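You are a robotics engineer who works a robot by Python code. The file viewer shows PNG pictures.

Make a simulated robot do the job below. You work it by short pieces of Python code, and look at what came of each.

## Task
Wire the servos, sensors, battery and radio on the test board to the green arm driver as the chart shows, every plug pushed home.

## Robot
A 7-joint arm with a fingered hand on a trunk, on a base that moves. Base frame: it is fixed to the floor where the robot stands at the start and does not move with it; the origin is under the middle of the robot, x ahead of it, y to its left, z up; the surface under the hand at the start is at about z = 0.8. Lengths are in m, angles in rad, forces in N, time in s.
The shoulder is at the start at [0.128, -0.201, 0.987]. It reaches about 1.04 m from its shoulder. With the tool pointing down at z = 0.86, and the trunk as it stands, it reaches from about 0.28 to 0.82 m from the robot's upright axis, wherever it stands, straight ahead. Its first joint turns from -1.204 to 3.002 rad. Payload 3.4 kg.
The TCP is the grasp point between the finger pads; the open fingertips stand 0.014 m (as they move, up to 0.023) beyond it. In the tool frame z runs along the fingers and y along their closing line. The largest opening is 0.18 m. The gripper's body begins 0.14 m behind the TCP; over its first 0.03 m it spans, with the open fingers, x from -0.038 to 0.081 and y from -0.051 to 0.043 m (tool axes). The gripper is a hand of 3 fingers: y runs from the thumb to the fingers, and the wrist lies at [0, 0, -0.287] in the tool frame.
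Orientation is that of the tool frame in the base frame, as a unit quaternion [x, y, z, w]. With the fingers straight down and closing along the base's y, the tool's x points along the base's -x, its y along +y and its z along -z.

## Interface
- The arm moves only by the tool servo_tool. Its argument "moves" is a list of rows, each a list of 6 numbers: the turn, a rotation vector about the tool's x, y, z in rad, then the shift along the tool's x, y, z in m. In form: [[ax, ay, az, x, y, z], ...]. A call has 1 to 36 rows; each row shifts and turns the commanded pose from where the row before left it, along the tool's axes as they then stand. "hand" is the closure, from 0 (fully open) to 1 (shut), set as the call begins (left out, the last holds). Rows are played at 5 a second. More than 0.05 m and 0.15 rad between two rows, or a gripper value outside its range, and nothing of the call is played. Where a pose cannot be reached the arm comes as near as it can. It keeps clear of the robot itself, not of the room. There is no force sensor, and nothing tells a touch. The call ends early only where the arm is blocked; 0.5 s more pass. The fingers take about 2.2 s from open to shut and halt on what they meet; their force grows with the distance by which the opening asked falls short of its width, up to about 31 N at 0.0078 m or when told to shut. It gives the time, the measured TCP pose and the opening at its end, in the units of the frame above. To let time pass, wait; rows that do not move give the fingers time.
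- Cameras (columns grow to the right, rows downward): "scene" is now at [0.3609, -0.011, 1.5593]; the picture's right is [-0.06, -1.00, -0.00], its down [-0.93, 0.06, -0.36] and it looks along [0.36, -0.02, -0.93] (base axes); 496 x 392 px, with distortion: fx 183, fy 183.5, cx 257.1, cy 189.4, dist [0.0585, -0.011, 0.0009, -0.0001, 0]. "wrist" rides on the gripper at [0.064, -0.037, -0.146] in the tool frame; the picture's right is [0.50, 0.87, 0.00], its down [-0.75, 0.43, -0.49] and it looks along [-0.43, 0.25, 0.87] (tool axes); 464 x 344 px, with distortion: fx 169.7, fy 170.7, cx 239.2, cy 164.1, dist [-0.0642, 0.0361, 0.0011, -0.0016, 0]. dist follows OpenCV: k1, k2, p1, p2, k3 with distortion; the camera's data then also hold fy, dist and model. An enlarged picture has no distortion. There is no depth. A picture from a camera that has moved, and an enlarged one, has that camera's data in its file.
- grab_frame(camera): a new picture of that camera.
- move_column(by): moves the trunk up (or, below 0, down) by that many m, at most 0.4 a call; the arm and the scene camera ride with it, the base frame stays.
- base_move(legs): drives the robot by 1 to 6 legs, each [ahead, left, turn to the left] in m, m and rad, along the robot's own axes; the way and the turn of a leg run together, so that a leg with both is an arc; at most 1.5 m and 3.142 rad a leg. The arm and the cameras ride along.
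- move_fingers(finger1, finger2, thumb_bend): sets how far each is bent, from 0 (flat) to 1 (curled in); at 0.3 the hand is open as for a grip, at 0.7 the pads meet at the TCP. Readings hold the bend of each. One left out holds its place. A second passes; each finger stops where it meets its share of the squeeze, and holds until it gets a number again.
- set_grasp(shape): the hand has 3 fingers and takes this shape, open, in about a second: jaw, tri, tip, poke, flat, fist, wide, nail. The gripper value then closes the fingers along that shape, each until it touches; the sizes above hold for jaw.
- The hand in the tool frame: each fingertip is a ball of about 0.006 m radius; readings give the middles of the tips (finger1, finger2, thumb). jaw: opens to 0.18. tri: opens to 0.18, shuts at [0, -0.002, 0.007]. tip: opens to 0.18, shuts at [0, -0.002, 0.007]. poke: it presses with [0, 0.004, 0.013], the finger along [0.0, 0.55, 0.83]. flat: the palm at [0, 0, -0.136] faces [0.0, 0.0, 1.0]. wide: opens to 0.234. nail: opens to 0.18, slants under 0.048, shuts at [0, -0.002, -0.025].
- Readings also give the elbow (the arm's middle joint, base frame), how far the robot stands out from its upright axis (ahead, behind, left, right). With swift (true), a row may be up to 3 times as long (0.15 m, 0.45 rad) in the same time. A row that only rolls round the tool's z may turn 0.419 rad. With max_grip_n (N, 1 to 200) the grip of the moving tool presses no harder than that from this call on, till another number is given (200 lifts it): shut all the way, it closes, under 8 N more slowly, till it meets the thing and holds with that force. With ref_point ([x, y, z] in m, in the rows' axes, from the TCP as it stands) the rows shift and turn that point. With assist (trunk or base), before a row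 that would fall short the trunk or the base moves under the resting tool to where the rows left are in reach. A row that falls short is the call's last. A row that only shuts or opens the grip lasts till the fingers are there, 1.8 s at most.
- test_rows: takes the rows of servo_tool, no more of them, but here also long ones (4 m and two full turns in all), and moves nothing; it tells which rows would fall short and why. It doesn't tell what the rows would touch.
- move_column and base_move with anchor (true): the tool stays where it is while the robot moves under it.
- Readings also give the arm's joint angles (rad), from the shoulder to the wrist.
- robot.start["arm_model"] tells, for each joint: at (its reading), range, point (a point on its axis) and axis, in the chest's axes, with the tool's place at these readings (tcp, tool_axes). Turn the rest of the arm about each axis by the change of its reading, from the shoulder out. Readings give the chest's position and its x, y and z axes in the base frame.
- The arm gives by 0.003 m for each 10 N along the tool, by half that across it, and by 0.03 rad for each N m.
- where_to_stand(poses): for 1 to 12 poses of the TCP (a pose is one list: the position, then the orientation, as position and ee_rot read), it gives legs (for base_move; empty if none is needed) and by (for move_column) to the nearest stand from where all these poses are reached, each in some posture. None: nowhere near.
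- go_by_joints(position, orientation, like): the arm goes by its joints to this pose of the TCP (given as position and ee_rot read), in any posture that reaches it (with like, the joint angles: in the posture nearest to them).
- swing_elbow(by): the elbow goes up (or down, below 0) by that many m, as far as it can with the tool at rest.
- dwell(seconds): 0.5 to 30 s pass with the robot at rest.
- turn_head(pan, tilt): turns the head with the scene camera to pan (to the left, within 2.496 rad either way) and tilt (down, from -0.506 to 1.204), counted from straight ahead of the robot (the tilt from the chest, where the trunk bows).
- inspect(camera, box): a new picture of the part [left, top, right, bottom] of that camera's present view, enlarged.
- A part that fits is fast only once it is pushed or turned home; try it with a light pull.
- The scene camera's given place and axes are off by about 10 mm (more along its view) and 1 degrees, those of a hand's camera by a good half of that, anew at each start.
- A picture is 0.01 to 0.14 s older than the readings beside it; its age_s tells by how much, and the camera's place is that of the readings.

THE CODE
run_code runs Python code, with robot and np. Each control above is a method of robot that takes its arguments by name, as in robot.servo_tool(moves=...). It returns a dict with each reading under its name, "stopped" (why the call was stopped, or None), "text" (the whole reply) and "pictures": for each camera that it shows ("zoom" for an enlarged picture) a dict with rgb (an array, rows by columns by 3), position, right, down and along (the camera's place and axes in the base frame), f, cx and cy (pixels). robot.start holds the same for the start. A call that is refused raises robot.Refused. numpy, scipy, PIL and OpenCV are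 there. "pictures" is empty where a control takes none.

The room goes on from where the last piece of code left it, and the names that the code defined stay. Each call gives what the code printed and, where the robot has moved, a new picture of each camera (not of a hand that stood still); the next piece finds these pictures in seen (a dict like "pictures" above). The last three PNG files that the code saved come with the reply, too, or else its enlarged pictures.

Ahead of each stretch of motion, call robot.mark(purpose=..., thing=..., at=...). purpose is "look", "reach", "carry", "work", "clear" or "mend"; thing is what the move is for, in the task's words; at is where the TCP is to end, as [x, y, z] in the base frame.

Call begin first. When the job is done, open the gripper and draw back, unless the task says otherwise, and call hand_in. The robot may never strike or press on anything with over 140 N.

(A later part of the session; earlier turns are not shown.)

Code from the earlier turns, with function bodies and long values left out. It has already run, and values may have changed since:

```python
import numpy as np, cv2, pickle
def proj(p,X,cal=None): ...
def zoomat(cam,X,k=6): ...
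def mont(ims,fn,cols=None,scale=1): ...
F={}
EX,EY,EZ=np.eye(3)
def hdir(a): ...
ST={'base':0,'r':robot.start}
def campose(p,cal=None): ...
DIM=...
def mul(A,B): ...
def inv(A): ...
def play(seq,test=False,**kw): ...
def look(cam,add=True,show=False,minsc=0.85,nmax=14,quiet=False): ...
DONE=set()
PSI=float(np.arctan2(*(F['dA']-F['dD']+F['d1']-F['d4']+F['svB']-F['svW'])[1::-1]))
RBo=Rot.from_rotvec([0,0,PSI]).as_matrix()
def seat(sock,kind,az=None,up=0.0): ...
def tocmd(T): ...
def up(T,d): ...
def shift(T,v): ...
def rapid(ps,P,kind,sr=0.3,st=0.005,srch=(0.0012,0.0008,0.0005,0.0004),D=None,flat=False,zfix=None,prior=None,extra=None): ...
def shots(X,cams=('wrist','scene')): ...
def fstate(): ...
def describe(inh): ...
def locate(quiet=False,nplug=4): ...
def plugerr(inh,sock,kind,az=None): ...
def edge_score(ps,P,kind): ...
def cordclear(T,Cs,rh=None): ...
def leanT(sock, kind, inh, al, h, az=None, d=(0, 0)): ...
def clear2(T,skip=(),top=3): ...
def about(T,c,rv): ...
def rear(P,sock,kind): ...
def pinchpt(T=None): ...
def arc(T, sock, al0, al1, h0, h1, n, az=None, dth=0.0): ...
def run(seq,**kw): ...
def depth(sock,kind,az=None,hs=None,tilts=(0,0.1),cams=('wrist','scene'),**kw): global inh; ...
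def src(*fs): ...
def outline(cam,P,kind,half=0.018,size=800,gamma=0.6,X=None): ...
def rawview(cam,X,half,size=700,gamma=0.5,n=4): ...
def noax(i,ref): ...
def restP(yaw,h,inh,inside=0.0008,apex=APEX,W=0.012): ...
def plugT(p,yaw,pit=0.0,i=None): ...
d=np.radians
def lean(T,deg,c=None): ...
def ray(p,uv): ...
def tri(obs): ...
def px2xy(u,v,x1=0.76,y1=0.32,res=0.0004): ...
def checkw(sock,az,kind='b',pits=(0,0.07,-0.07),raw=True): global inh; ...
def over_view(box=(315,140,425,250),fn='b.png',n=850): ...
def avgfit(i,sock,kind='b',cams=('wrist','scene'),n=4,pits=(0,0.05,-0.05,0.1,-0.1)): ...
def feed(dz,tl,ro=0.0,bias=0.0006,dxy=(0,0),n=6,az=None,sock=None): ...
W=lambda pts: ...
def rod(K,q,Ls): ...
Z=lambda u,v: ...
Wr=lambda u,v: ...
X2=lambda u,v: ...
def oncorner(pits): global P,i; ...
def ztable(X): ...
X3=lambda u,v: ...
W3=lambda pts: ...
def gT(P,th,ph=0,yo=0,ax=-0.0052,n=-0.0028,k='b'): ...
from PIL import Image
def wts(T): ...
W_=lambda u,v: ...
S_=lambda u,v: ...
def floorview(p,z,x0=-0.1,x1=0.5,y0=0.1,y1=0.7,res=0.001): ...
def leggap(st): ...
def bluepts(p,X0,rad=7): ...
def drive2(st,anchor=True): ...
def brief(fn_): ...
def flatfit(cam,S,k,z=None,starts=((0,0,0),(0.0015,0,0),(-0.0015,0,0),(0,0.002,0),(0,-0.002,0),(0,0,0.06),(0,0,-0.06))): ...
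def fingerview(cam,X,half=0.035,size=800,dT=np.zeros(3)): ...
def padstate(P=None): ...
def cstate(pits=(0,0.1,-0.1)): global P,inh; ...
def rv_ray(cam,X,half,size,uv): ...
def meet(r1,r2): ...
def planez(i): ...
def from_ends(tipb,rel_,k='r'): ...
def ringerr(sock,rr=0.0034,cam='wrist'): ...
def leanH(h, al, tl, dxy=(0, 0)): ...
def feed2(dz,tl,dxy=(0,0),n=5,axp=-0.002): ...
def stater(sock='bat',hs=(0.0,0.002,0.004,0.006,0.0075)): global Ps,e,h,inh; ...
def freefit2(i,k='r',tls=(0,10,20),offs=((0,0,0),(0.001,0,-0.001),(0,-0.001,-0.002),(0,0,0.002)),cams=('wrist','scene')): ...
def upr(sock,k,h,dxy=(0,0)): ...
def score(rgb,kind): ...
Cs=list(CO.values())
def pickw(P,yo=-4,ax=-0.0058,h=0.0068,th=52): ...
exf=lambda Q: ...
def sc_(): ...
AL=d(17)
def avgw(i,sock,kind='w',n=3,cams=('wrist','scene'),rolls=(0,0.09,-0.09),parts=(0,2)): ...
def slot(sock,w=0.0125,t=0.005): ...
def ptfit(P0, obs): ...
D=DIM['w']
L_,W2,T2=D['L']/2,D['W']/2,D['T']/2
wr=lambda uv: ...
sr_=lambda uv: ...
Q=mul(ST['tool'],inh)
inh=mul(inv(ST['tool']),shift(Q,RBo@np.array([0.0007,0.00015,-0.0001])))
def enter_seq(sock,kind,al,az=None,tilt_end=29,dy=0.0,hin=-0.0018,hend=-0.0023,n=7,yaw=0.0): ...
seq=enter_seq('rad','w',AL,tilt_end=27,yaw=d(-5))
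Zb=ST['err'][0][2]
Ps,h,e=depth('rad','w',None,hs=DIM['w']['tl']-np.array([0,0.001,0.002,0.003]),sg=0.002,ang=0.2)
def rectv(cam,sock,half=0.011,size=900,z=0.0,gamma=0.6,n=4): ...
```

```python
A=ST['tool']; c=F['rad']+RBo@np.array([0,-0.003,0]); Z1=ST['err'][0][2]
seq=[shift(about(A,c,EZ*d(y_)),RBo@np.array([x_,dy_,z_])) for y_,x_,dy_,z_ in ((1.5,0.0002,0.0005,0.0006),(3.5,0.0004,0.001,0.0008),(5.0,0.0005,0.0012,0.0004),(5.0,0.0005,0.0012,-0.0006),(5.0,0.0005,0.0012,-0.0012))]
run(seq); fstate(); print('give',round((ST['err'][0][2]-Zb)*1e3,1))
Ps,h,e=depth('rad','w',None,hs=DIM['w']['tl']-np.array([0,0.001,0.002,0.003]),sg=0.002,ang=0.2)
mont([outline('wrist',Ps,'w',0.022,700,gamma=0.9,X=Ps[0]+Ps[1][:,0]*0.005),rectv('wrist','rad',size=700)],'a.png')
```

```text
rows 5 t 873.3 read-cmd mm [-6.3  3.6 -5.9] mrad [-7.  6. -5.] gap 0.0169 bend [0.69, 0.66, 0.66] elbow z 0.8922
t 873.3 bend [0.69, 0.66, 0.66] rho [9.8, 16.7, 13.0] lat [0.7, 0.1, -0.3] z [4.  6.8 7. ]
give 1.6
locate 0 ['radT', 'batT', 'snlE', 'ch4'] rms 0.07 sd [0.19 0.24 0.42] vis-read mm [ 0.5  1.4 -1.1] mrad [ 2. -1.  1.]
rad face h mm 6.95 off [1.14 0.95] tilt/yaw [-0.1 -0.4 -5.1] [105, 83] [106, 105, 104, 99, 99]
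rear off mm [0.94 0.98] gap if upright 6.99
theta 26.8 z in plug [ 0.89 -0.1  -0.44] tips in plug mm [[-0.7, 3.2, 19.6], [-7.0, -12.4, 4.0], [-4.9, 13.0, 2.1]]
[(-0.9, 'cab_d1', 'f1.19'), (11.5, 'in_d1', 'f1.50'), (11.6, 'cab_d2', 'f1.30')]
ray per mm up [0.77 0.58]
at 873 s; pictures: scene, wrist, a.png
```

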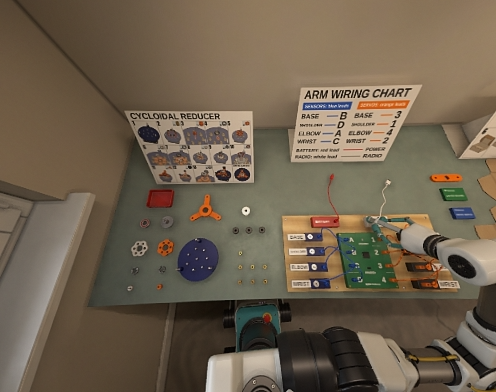

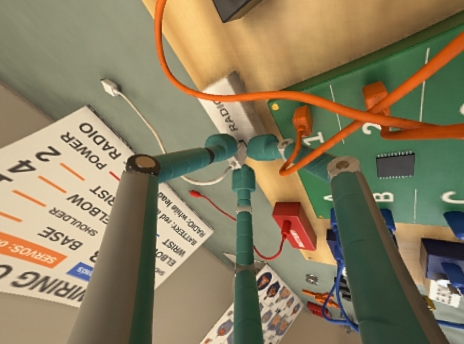

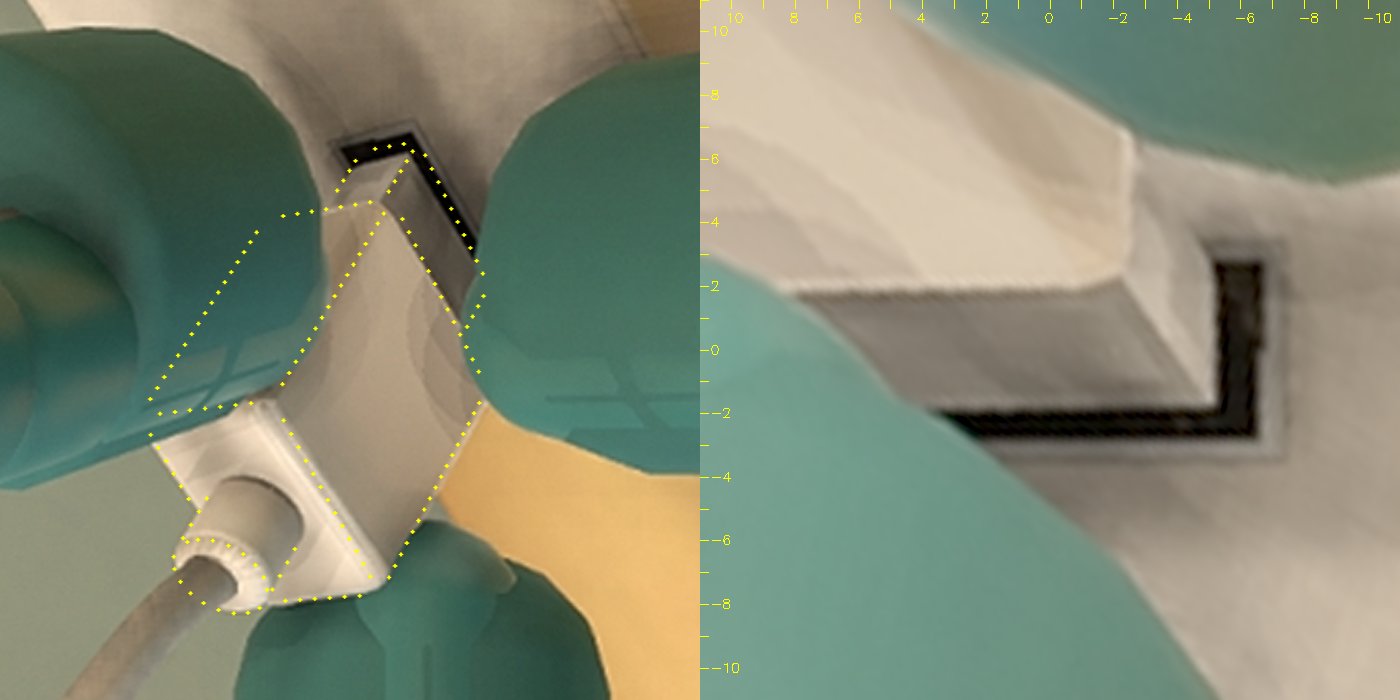

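```python
def pinread():
    mont([rawview('wrist',F['rad' if 'rad' not in DONE else 'dR']+[0,0,0.012],0.022,700,gamma=0.9,n=2),rectv('wrist','rad' if 'rad' not in DONE else 'dR',size=700)],'a.png')
A=ST['tool']; seq=[shift(A,RBo@np.array(v)*1e-3) for v in ((1.2,-0.2,0.2),(2.6,-0.5,0.3),(2.8,-1.2,0.3),(2.8,-1.7,0.1))]
run(seq); fstate(); print('give',round((ST['err'][0][2]-Zb)*1e3,1)); locate(); pinread()
```

```text
rows 4 t 874.6 read-cmd mm [-6.8  3.3 -5.8] mrad [-5.  7. -5.] gap 0.0144 bend [0.7, 0.66, 0.67] elbow z 0.8944
t 874.6 bend [0.7, 0.66, 0.67] rho [6.0, 15.5, 12.9] lat [0.7, -2.7, 0.2] z [5.1 7.9 7.5]
give 1.7
locate 0 ['radT', 'batT', 'ch4'] rms 0.03 sd [0.19 0.26 0.47] vis-read mm [ 0.5  1.8 -1.2] mrad [ 1. -2.  0.]
ray per mm up [0.75 0.59]
at 875 s; pictures: scene, wrist, a.png
```

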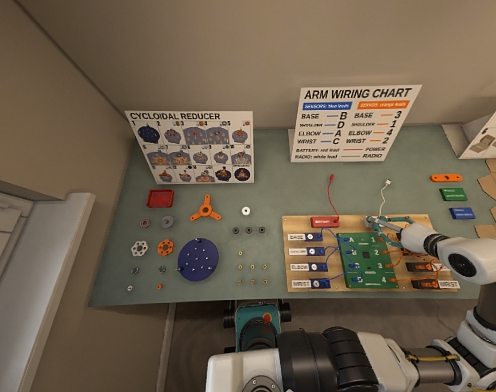

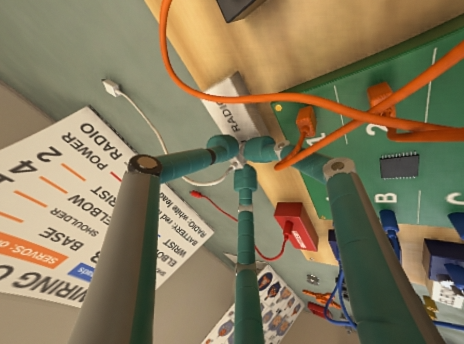

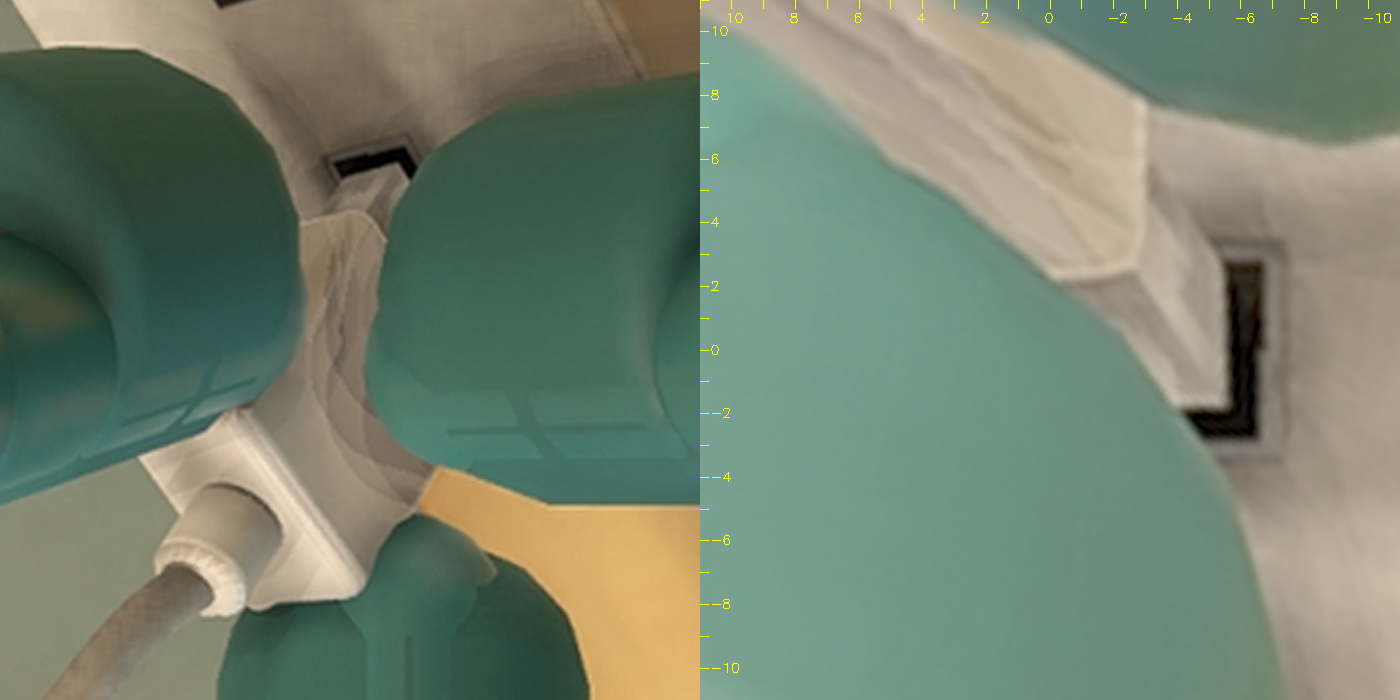

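```python
A=ST['tool']; seq=[shift(A,RBo@np.array(v)*1e-3) for v in ((0,0.2,1.0),(-0.2,0.3,1.9),(-0.4,0.3,2.2))]
run(seq); fstate(); print('give',round((ST['err'][0][2]-Zb)*1e3,1)); locate(); pinread()
```

```text
rows 3 t 875.6 read-cmd mm [-5.3  3.9 -7.3] mrad [-5.  7. -5.] gap 0.0128 bend [0.7, 0.66, 0.67] elbow z 0.8962
t 875.6 bend [0.7, 0.66, 0.67] rho [6.5, 15.5, 12.9] lat [0.7, -2.7, 0.2] z [5.  7.9 7.5]
give 0.2
locate 0 ['radT', 'batT', 'snlE', 'ch4'] rms 0.2 sd [0.19 0.24 0.42] vis-read mm [-0.7  0.7 -0.9] mrad [ 1. -1. -0.]
ray per mm up [0.74 0.58]
at 876 s; pictures: scene, wrist, a.png
```

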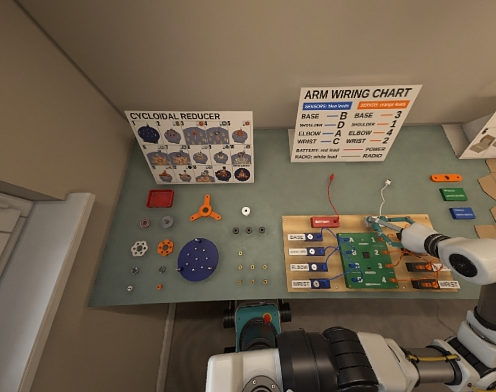

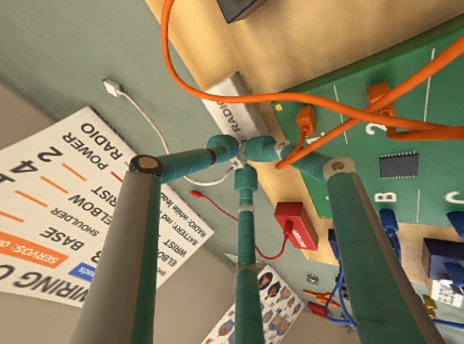

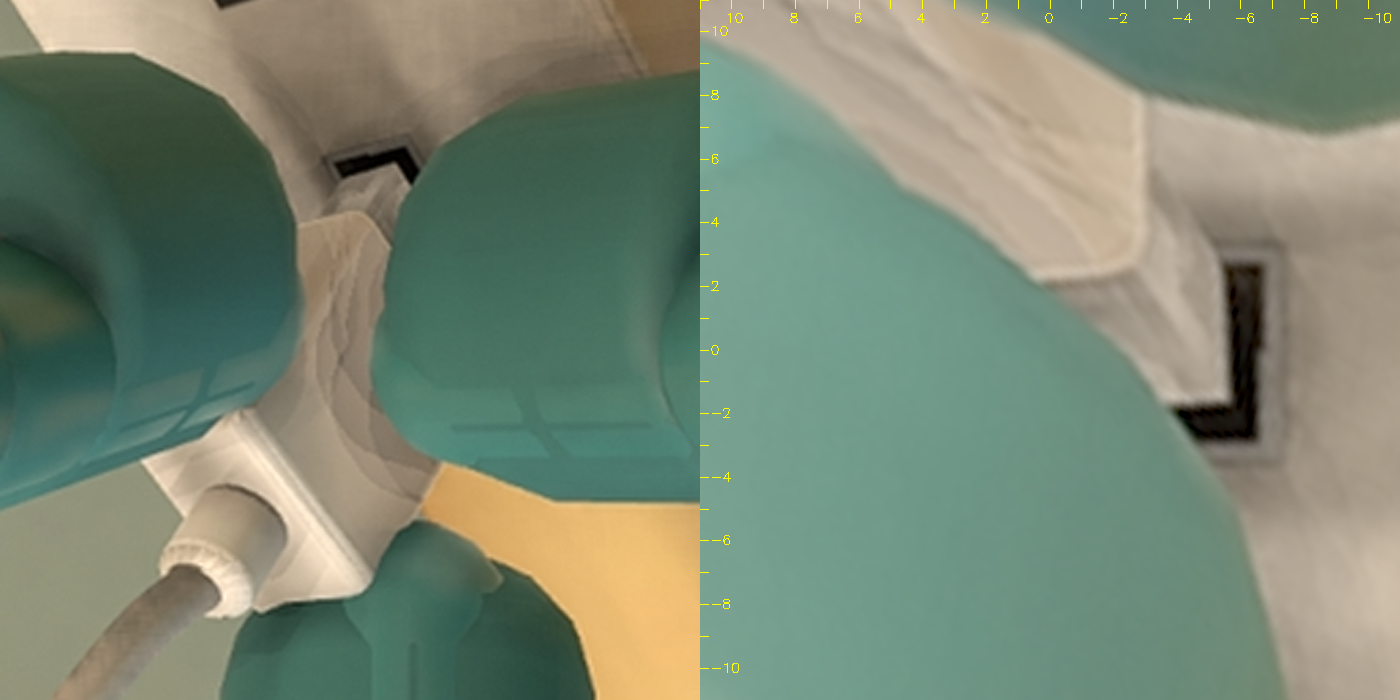

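```python
A=ST['tool']; seq=[shift(A,RBo@np.array(v)*1e-3) for v in ((-0.5,-0.3,0.3),(-1.0,-0.6,0.3))]
run(seq); fstate(); print('give',round((ST['err'][0][2]-Zb)*1e3,1)); T0=A; locate(); print('tool moved',(RBo.T@(ST['tool'][0]-T0[0])*1e3).round(2)); pinread()
```

```text
rows 2 t 876.2 read-cmd mm [-7.1  5.  -5.4] mrad [-5.  7. -5.] gap 0.013 bend [0.7, 0.66, 0.67] elbow z 0.8962
t 876.2 bend [0.7, 0.66, 0.67] rho [7.8, 15.5, 12.9] lat [0.8, -2.7, 0.2] z [5.1 7.9 7.5]
give 2.1
locate 0 ['radT', 'batT', 'snlE', 'ch4'] rms 0.14 sd [0.19 0.24 0.42] vis-read mm [ 1.2  0.2 -2.7] mrad [ 1. -2.  0.]
tool moved [-0.76 -0.04  0.43]
ray per mm up [0.75 0.58]
at 876 s; pictures: scene, wrist, a.png
```

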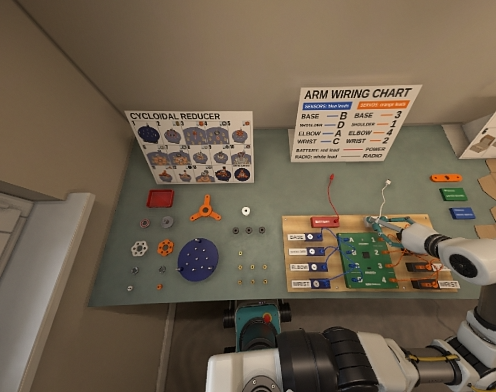

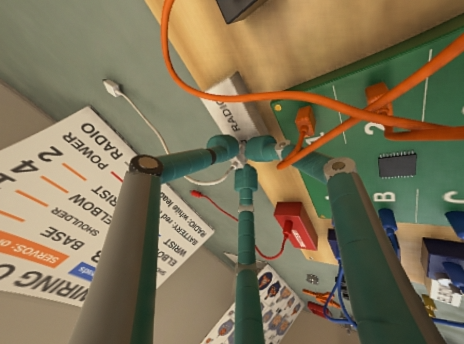

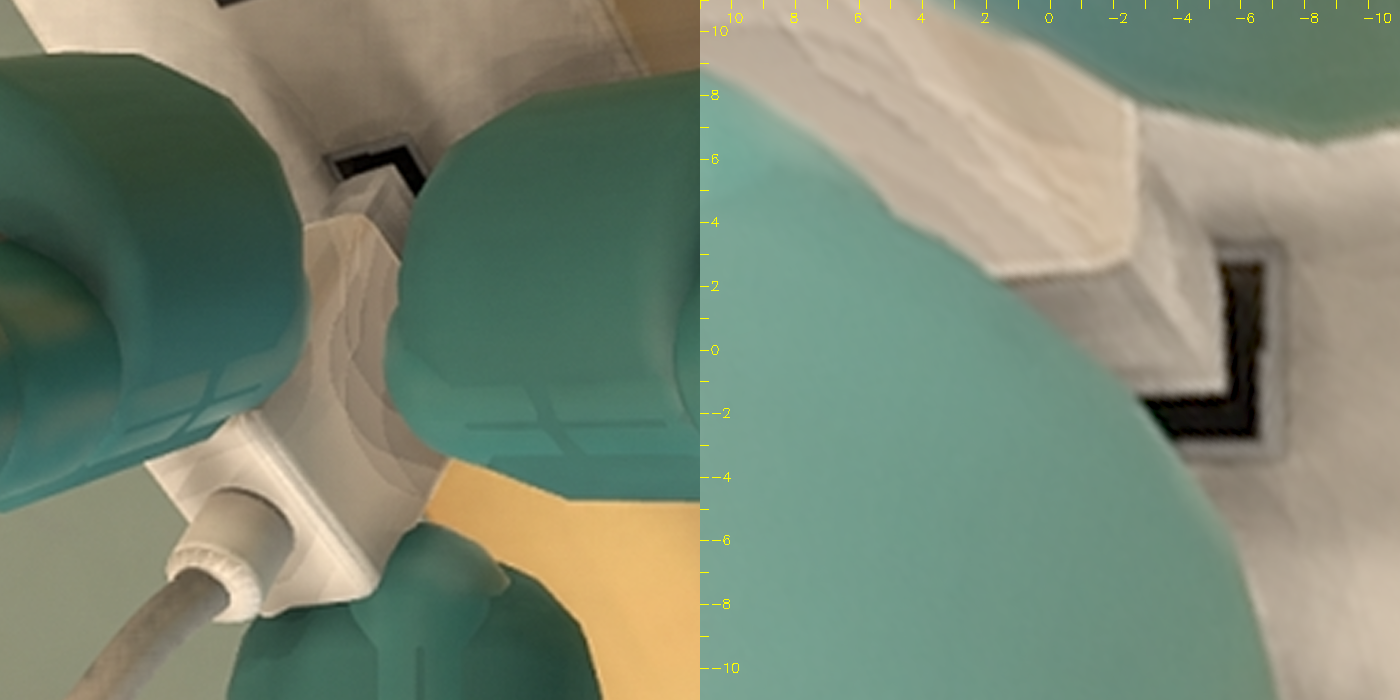

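```python
A=ST['tool']; tipc=F['rad']+RBo@np.array([0.0009,0.0005,0]); w=hdir(PSI+np.pi/2)
seq=[up(A,0.0009),up(A,0.0016)]+[shift(about(A,tipc,w*d(8)*k),RBo@np.array([-0.0016*k,-0.0005*k,0.0017])) for k in (0.5,1.0)]
run(seq); fstate(); locate(); look('scene',add=False,quiet=True); print('tool vs aim',(RBo.T@(ST['tool'][0]-seq[-1][0])*1e3).round(2))
Qg=seat('rad','w',None,0.0105); Qg=about(Qg,F['rad']+EZ*0.0015,w*d(10)); inh=avgw(mul(inv(ST['tool']),Qg),'rad',parts=(0,1,2),n=2); Q=mul(ST['tool'],inh)
mont([outline('wrist',Q,'w',0.022,700,gamma=0.9,X=Q[0]+Q[1][:,0]*0.005),rectv('wrist','rad',size=700)],'a.png'); Image.fromarray(outline('scene',Q,'w',0.022,700,gamma=0.9)).save('b.png')
```

```text
rows 4 t 877.5 read-cmd mm [-7.   3.  -5.9] mrad [-1.  0. -5.] gap 0.013 bend [0.7, 0.66, 0.67] elbow z 0.9302
t 877.5 bend [0.7, 0.66, 0.67] rho [7.8, 15.5, 12.9] lat [0.8, -2.7, 0.2] z [5.1 7.9 7.5]
locate 0 ['radT', 'batT', 'snlE', 'ch4', 'ch5'] rms 0.19 sd [0.18 0.27 0.46] vis-read mm [ 0.6  1.4 -1.5] mrad [-1. -1. -0.]
tool vs aim [-0.6  -0.66  0.75]
3 55 tip [-2.6   0.25  1.2 ] sd [1.13 0.63 0.7 ] turn [ 0.2 -5.5  2.1] sd [0.3 3.4 2.3]
theta 35.2 z in plug [ 0.82 -0.09 -0.57] tips in plug mm [[0.8, 4.2, 17.5], [-5.6, -10.1, 5.8], [-4.5, 15.9, 3.9]]
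rad tip off mm [-2.62  0.25] tip h 1.15 face h 9.72 tilt/yaw deg [-2.1 15.5 -0. ]
ray per mm up [0.56 0.53]
at 878 s; pictures: scene, wrist, a.png, b.png
```

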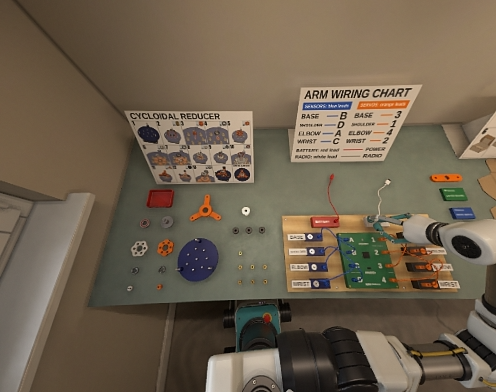

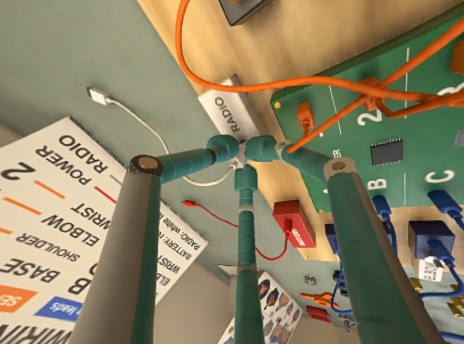

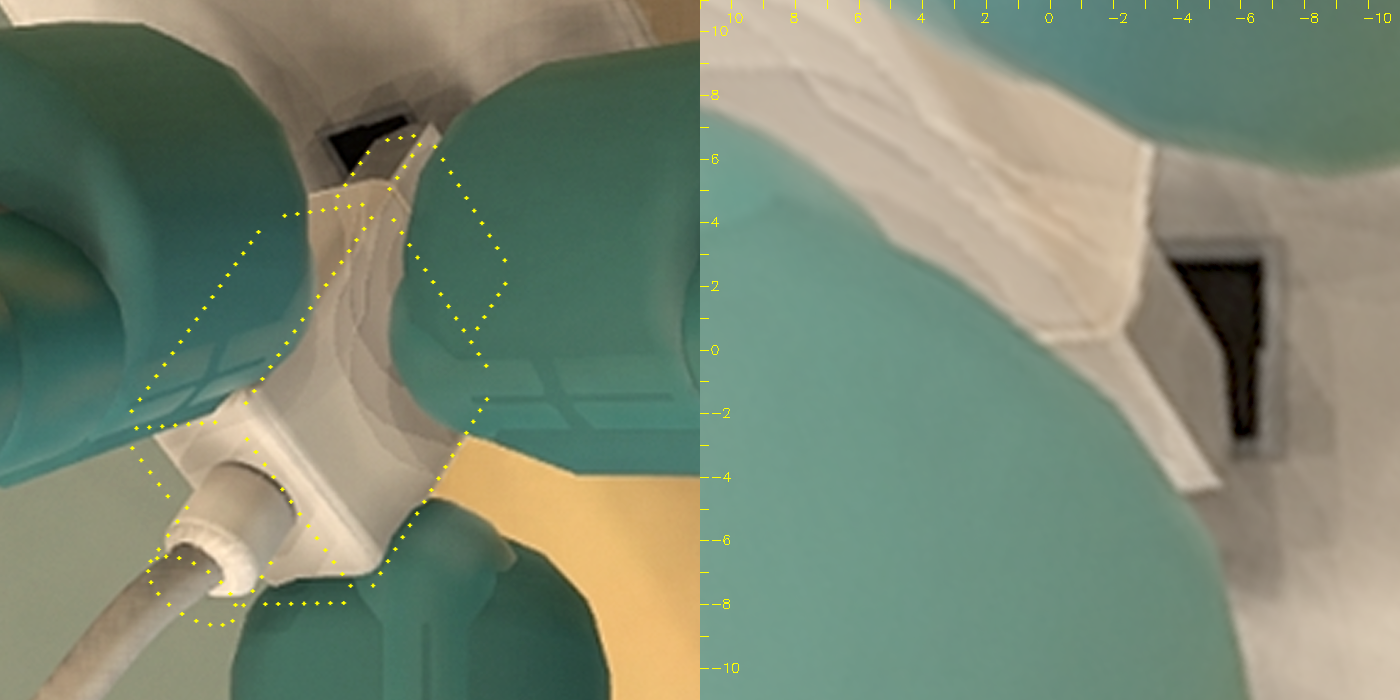

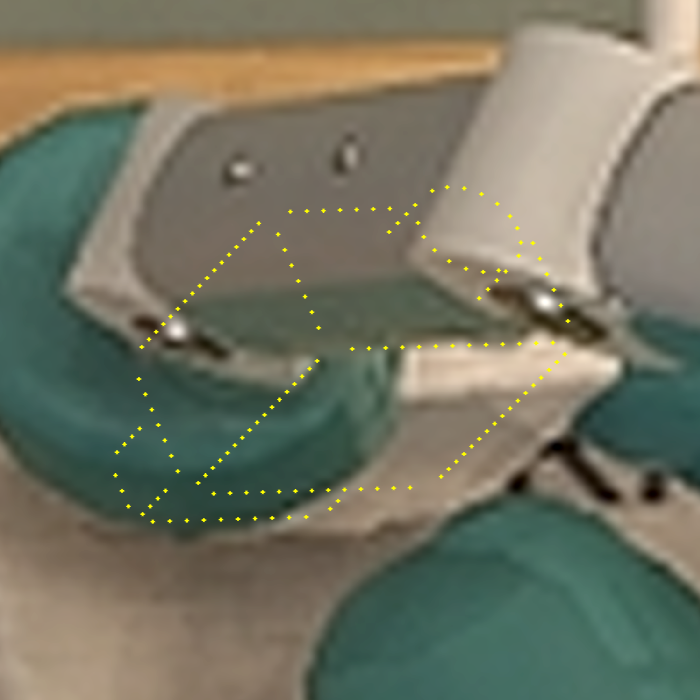

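```python
X1=Q[0]+Q[1][:,0]*0.005; X2=Q[0].copy(); wr=lambda uv:rv_ray('wrist',X1,0.022,700,uv); sr_=lambda uv:rv_ray('scene',X2,0.022,700,uv); Lt=L_+D['tl']
obs=[(wr((432,124)),(Lt,D['tw']/2,D['tt']/2),2e-4),(wr((372,146)),(Lt,D['tw']/2,-D['tt']/2),3e-4),(wr((388,179)),(L_,W2-0.0002,T2-0.0002),3e-4),(wr((243,393)),(-L_,W2,T2),4e-4),(wr((382,572)),(-L_+0.0002,-W2+0.0002,T2-0.0002),3e-4),(wr((272,585)),(-L_+0.0002,-W2+0.0002,-T2+0.0002),3e-4),(wr((210,560)),(-L_-0.006,0,0),3e-4),(sr_((625,368)),(-L_,W2,T2),4e-4)]
Q2=ptfit(Q,obs); i2=mul(inv(ST['tool']),Q2); describe(i2); plugerr(i2,'rad','w'); i3=avgw(i2,'rad',parts=(0,1,2),n=2); Q3=mul(ST['tool'],i3)
mont([outline('wrist',Q3,'w',0.022,650,gamma=0.9,X=X1),outline('scene',Q3,'w',0.022,650,gamma=0.9,X=X2)],'a.png')
```

```text
res mm [0.15, 0.51, 0.14, 0.81, 0.21, 0.65, 0.16, 0.4]
theta 31.2 z in plug [ 0.86  0.01 -0.52] tips in plug mm [[-0.7, 1.6, 16.0], [-5.4, -11.8, 2.6], [-5.8, 14.3, 3.2]]
rad tip off mm [-3.12  0.31] tip h 1.09 face h 9.79 tilt/yaw deg [ 1.9 11.8  4.9]
4 93 tip [-3.88 -0.63  1.71] sd [0.33 0.06 0.28] turn [ 2.2 -0.2  0.5] sd [4.9 0.1 0.4]
theta 31.4 z in plug [ 0.85 -0.02 -0.52] tips in plug mm [[-0.2, 1.5, 15.1], [-5.0, -12.4, 2.3], [-5.2, 13.7, 1.8]]
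rad tip off mm [-3.88 -0.63] tip h 1.71 face h 10.41 tilt/yaw deg [ 1.2 12.   2.8]
at 878 s; pictures: a.png
```

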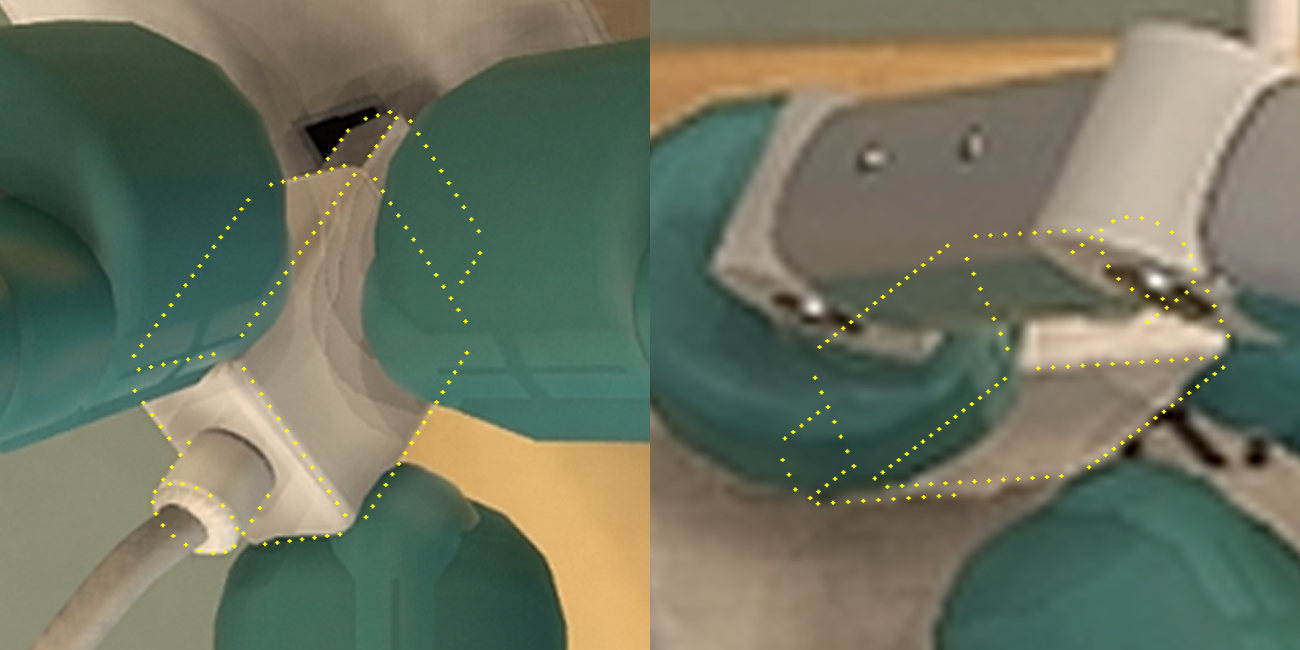

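```python
inh=i3; seq=[leanT('rad','w',inh,d(12),h_,None,(x_,-0.0001)) for h_,x_ in ((0.0017,-0.0024),(0.0013,-0.0011),(0.0005,-0.001),(-0.0002,-0.001))]; print(clear2(seq[-1]))
run(seq); fstate(); locate(); look('scene',add=False,quiet=True); plugerr(inh,'rad','w'); i3=avgw(inh,'rad',parts=(0,1,2),n=2,rolls=(0,0.04,-0.04)); Q=mul(ST['tool'],i3)
mont([outline('wrist',Q,'w',0.022,700,gamma=0.9,X=Q[0]+Q[1][:,0]*0.005),rectv('wrist','rad',size=700)],'a.png')
```

```text
[(9.3, 'cab_d1', 'f1.19'), (15.7, 'radio', 'f1.0'), (17.9, 'radio', 'th.0')]
rows 4 t 878.7 read-cmd mm [-5.4  4.  -6.2] mrad [-2.  2.  2.] gap 0.013 bend [0.7, 0.66, 0.67] elbow z 0.9354
t 878.7 bend [0.7, 0.66, 0.67] rho [7.8, 15.5, 12.9] lat [0.8, -2.7, 0.2] z [5.1 7.9 7.5]
locate 0 ['radT', 'batT', 'ch4', 'ch5'] rms 0.14 sd [0.18 0.3  0.52] vis-read mm [-0.9  0.7 -1.1] mrad [-3. -0.  0.]
rad tip off mm [-1.04  0.14] tip h -0.22 face h 8.49 tilt/yaw deg [-0.2 12.1  0.4]
16 92 tip [-1.11  0.23 -0.24] sd [0.04 0.02 0.03] turn [-4.   0.3 -0.4] sd [0.5 0.  0. ]
theta 31.1 z in plug [ 0.86  0.02 -0.52] tips in plug mm [[-0.3, 0.4, 15.0], [-5.0, -12.6, 1.2], [-5.3, 13.5, 2.6]]
rad tip off mm [-1.11  0.23] tip h -0.24 face h 8.47 tilt/yaw deg [ 0.7 11.8  4.4]
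ray per mm up [0.56 0.48]
at 879 s; pictures: scene, wrist, a.png
```

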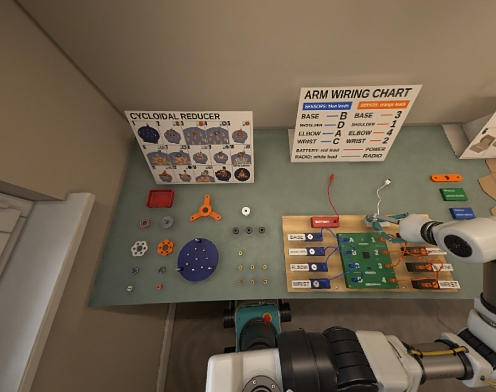

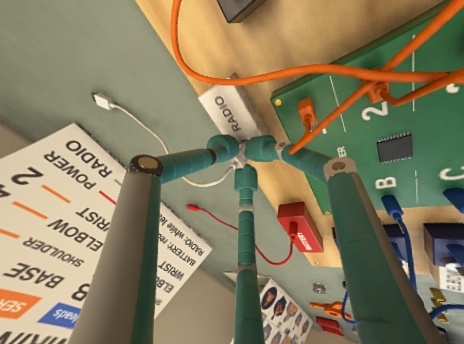

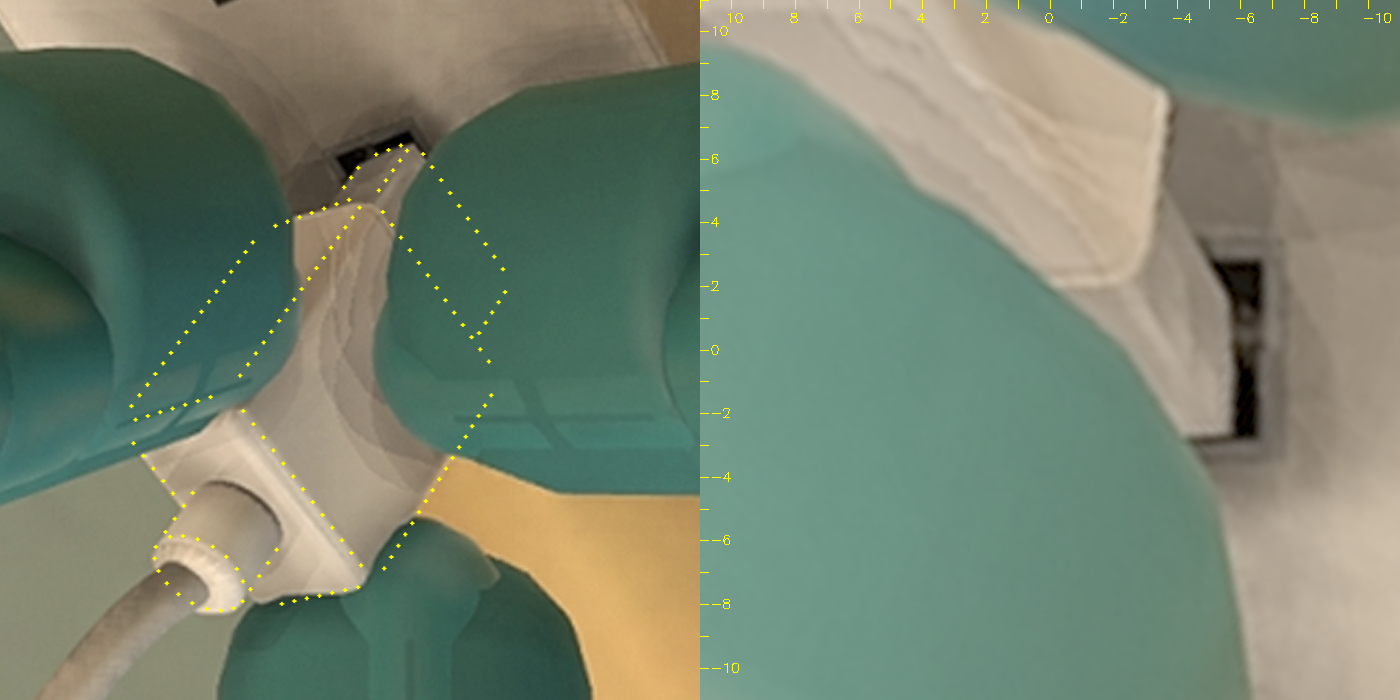

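```python
A=ST['tool']; seq=[shift(A,RBo@np.array(v)*1e-3) for v in ((0.3,-0.45,-0.1),(0.6,-0.5,-0.6),(0.9,-0.5,-1.3))]
run(seq); fstate(); locate(); look('scene',add=False,quiet=True); print('tool moved',(RBo.T@(ST['tool'][0]-A[0])*1e3).round(2)); plugerr(inh,'rad','w'); i3=avgw(inh,'rad',parts=(0,2),n=2,rolls=(0,0.04)); Q=mul(ST['tool'],i3)
mont([outline('wrist',Q,'w',0.022,700,gamma=0.9,X=Q[0]+Q[1][:,0]*0.005),rectv('wrist','rad',size=700)],'a.png')
```

```text
rows 3 t 879.5 read-cmd mm [-7.2  4.2 -5.4] mrad [-4.  1.  3.] gap 0.013 bend [0.7, 0.66, 0.67] elbow z 0.9354
t 879.5 bend [0.7, 0.66, 0.67] rho [7.8, 15.5, 12.9] lat [0.8, -2.7, 0.2] z [5.1 7.9 7.5]
locate 0 ['radT', 'batT', 'ch4', 'ch5'] rms 0.28 sd [0.18 0.3  0.53] vis-read mm [ 1.   1.  -1.6] mrad [-0. -1. -1.]
tool moved [ 1.17 -0.06 -0.95]
rad tip off mm [0.17 0.09] tip h -1.16 face h 7.55 tilt/yaw deg [-0.2 12.1  0.4]
12 70 tip [ 0.8  -0.13 -1.12] sd [0.22 0.02 0.14] turn [1.3 1.2 0.6] sd [4.1 0.3 0.2]
theta 30.3 z in plug [ 0.86 -0.04 -0.5 ] tips in plug mm [[-0.3, 1.8, 15.3], [-5.1, -12.3, 2.7], [-4.9, 13.8, 1.6]]
rad tip off mm [ 0.81 -0.13] tip h -1.12 face h 7.62 tilt/yaw deg [-0.9 10.9 -0.8]
ray per mm up [0.55 0.48]
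at 880 s; pictures: scene, wrist, a.png
```

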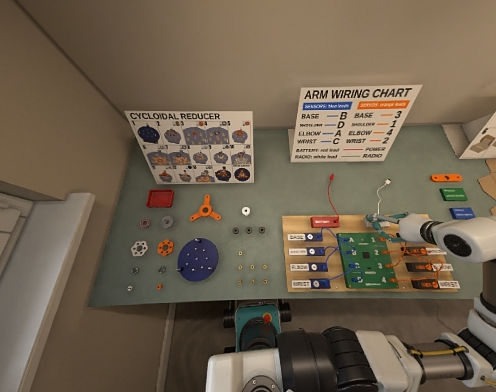

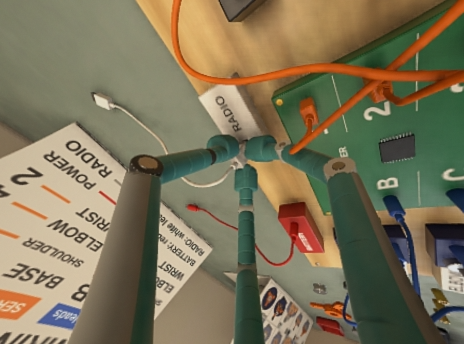

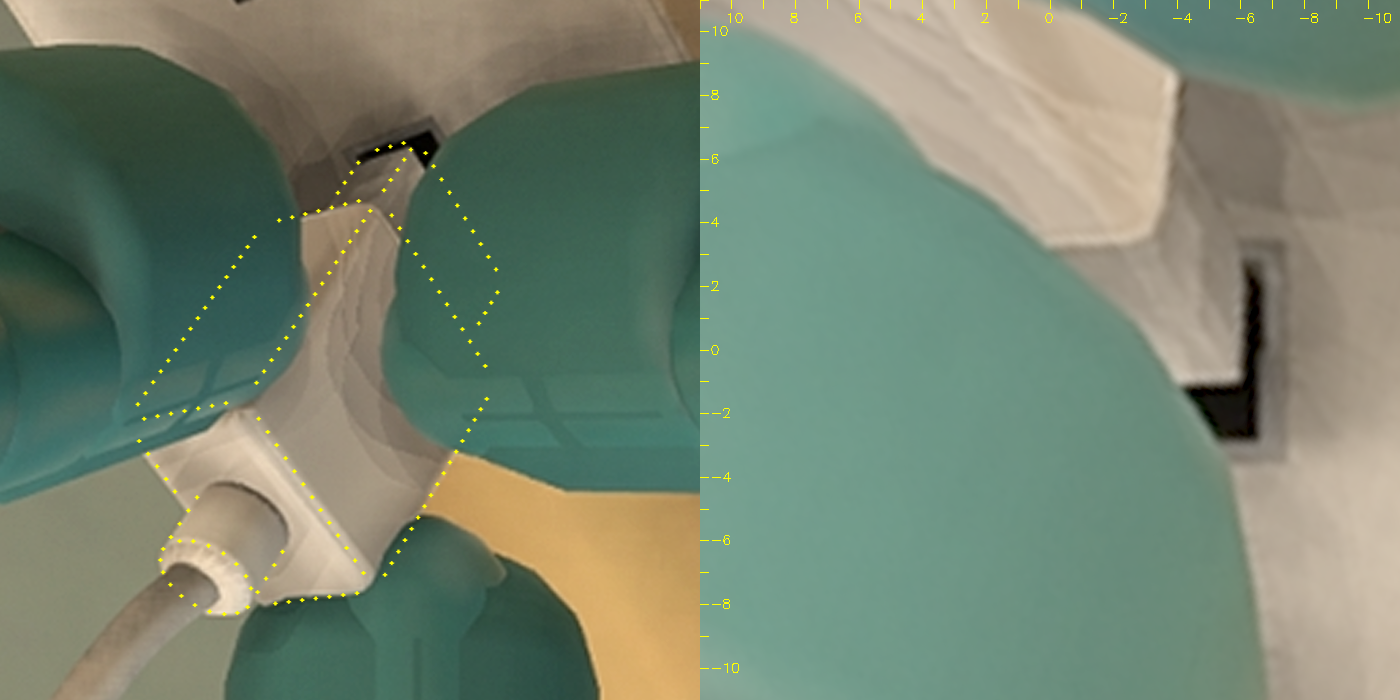

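```python
A=ST['tool']; seq=[shift(A,RBo@np.array(v)*1e-3) for v in ((-0.3,0,0.7),(-1.2,0,0.8),(-1.4,0,0.3),(-1.4,0,-0.4))]
run(seq); fstate(); locate(); look('scene',add=False,quiet=True); print('tool moved',(RBo.T@(ST['tool'][0]-A[0])*1e3).round(2)); plugerr(inh,'rad','w')
mont([rawview('wrist',F['rad']+[0,0,0.012],0.022,700,gamma=0.9,n=2),rectv('wrist','rad',size=700)],'a.png')
```

```text
rows 4 t 880.5 read-cmd mm [-6.4  4.3 -5.6] mrad [-4.  1.  3.] gap 0.013 bend [0.7, 0.66, 0.67] elbow z 0.9334
t 880.5 bend [0.7, 0.66, 0.67] rho [7.8, 15.5, 12.9] lat [0.8, -2.7, 0.2] z [5.1 7.9 7.5]
locate 0 ['radT', 'batT', 'ch4', 'ch5'] rms 0.24 sd [0.18 0.3  0.52] vis-read mm [-0.1  0.4 -1.2] mrad [ 1. -1. -2.]
tool moved [-1.83 -0.52 -0.22]
rad tip off mm [-1.65 -0.41] tip h -1.37 face h 7.33 tilt/yaw deg [-0.1 12.1  0.4]
ray per mm up [0.57 0.49]
at 881 s; pictures: scene, wrist, a.png
```

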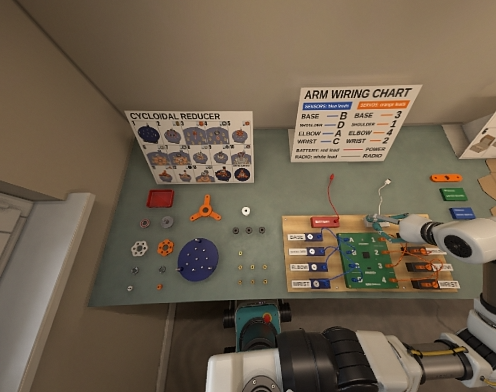

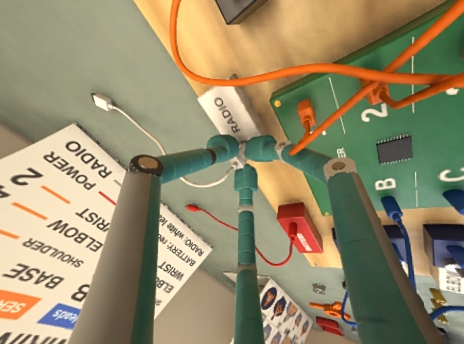

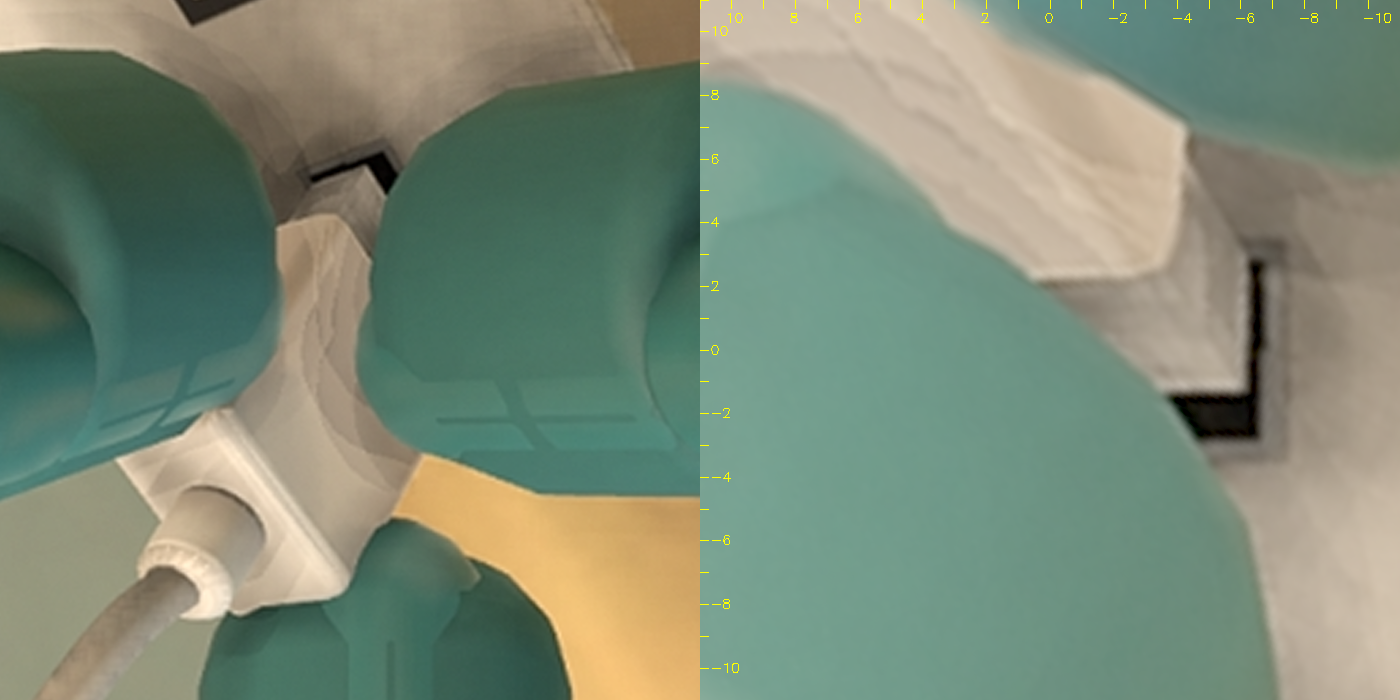

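```python
A=ST['tool']; Z0=-0.0068; seq=[shift(A,RBo@np.array(v)*1e-3) for v in ((-1.5,0.15,0.0),(-2.9,0.3,-0.1),(-3.0,0.3,-1.3),(-3.0,0.3,-2.5),(-3.0,0.3,-3.7))]
run(seq,max_grip_n=13); fstate(); print('arm gives',round((ST['err'][0][2]-Z0)*1e3,1)); locate(); look('scene',add=False,quiet=True); print('tool moved',(RBo.T@(ST['tool'][0]-A[0])*1e3).round(2))
mont([rawview('wrist',F['rad']+[0,0,0.012],0.022,700,gamma=0.9,n=2),rectv('wrist','rad',size=700)],'a.png')
```

```text
rows 5 t 881.7 read-cmd mm [-6.8  4.6 -5.5] mrad [-5. -1.  1.] gap 0.0131 bend [0.7, 0.66, 0.67] elbow z 0.9313
t 881.7 bend [0.7, 0.66, 0.67] rho [7.8, 15.5, 12.9] lat [0.8, -2.7, 0.2] z [5.1 7.9 7.5]
arm gives 1.3
locate 0 ['radT', 'batT', 'ch4', 'ch5'] rms 0.14 sd [0.18 0.29 0.51] vis-read mm [0.4 0.  0.4] mrad [0. 0. 1.]
tool moved [-2.92  0.29 -2.04]
ray per mm up [0.6  0.49]
at 882 s; pictures: scene, wrist, a.png
```

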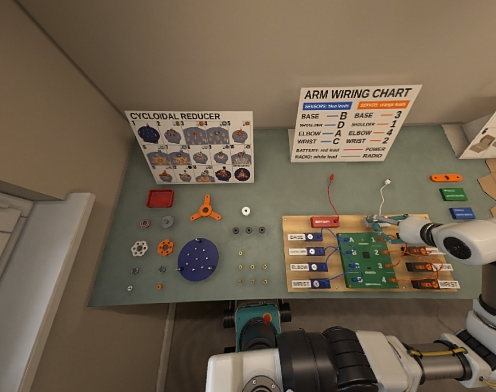

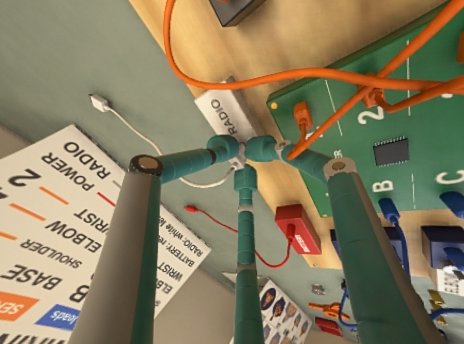

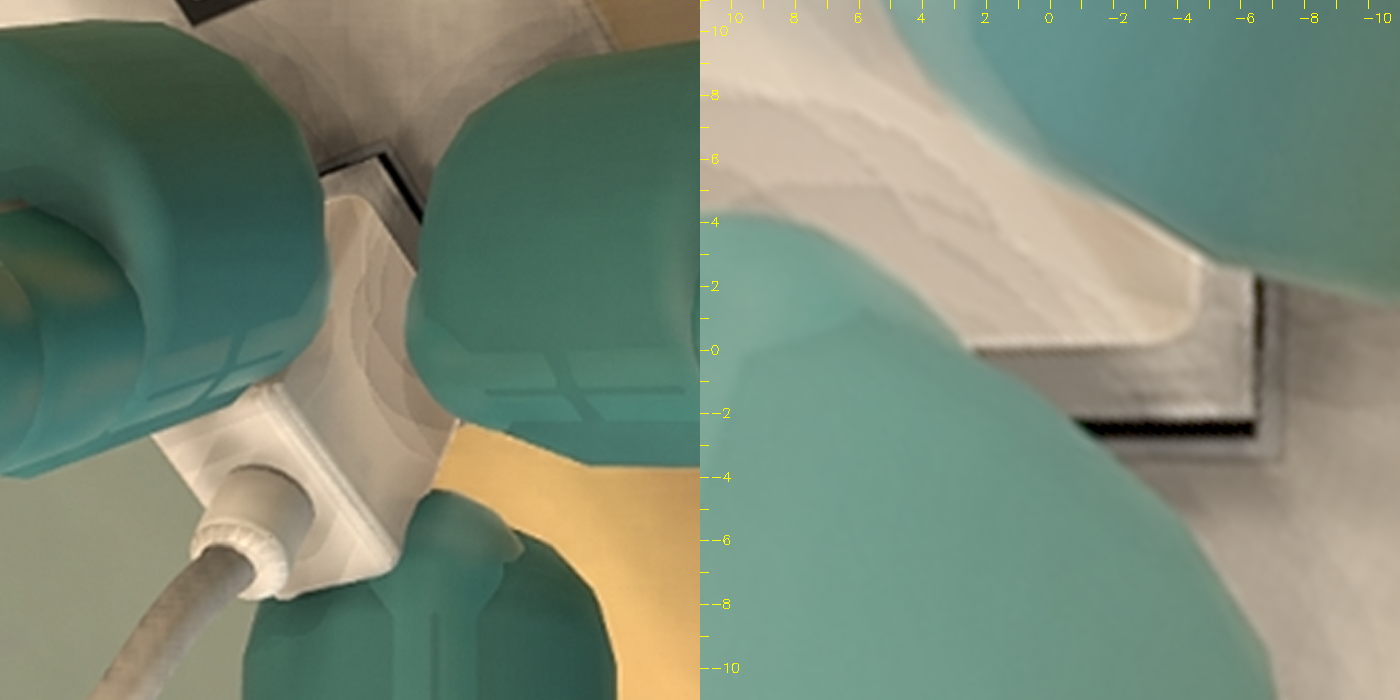

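```python
def standw(sock,hs,off=(0,0),cams=('wrist',),sg=0.00015,parts=(0,2),tilts=(0,0.04,-0.04)):
    global inh
    D=DIM['w']; ST['parts']=parts; S0=seat(sock,'w',None,hs[0]); ps=shots(S0[0],cams); out=[]; c0=F[sock]+RBo@np.r_[off,0]
    def ex(Q):
        a=Q[1][:,0]; c=Q[0]+a*(F[sock][2]-Q[0][2])/a[2]; return np.r_[np.repeat((c-c0)[:2]/sg/4,16),np.full(16,(Q[1][:,1]@RBo[:,0])/0.015/4)]
    for h_ in hs:
        for t in tilts:
            S=shift(about(seat(sock,'w',None,h_),F[sock],hdir(PSI+np.pi/2)*t),RBo@np.r_[off,0]); Pc,info,E=rapid(ps,S,'w',extra=ex,srch=(0.0012,0.0008,0.0005,0.0004),st=0.01); out.append((edge_score(ps,Pc,'w'),Pc,info))
    out.sort(key=lambda a:-a[0]); fh=lambda Q:(Q[0]+Q[1][:,0]*D['L']/2-F[sock])[2]; Ps=out[0][1]; h=fh(Ps)
    print(sock,'face h',round(h*1e3,2),'tilt',np.degrees(-Ps[1][:,0]@RBo)[:2].round(1),out[0][2]['n'],[(round(o[0]),round(float(fh(o[1]))*1e3,1)) for o in out[:6]])
    e=rear(Ps,sock,'w'); inh=mul(inv(ST['tool']),Ps); describe(inh); print(clear2(ST['tool']))
    mont([outline('wrist',Ps,'w',0.022,600,gamma=0.9,X=Ps[0]+Ps[1][:,0]*0.003),outline('scene',Ps,'w',0.022,600,gamma=0.9)],'a.png'); return Ps,h,e
Ps,h,e=standw('rad',(0.006,0.007,0.008),off=(0.0,-0.0003))
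```

```text
rad face h 6.98 tilt [-0.1 -0. ] [85] [(53, 7.0), (53, 6.9), (51, 7.1), (51, 7.1), (51, 7.0), (48, 5.9)]
rear off mm [ 0.53 -0.72] gap if upright 6.99
theta 19.3 z in plug [ 0.94 -0.01 -0.33] tips in plug mm [[-1.4, 0.6, 15.9], [-3.5, -13.0, 2.2], [-3.6, 13.0, 2.0]]
[(5.2, 'cab_d1', 'f1.18'), (12.5, 'radio', 'f1.0'), (14.7, 'radio', 'th.0')]
at 882 s; pictures: a.png
```

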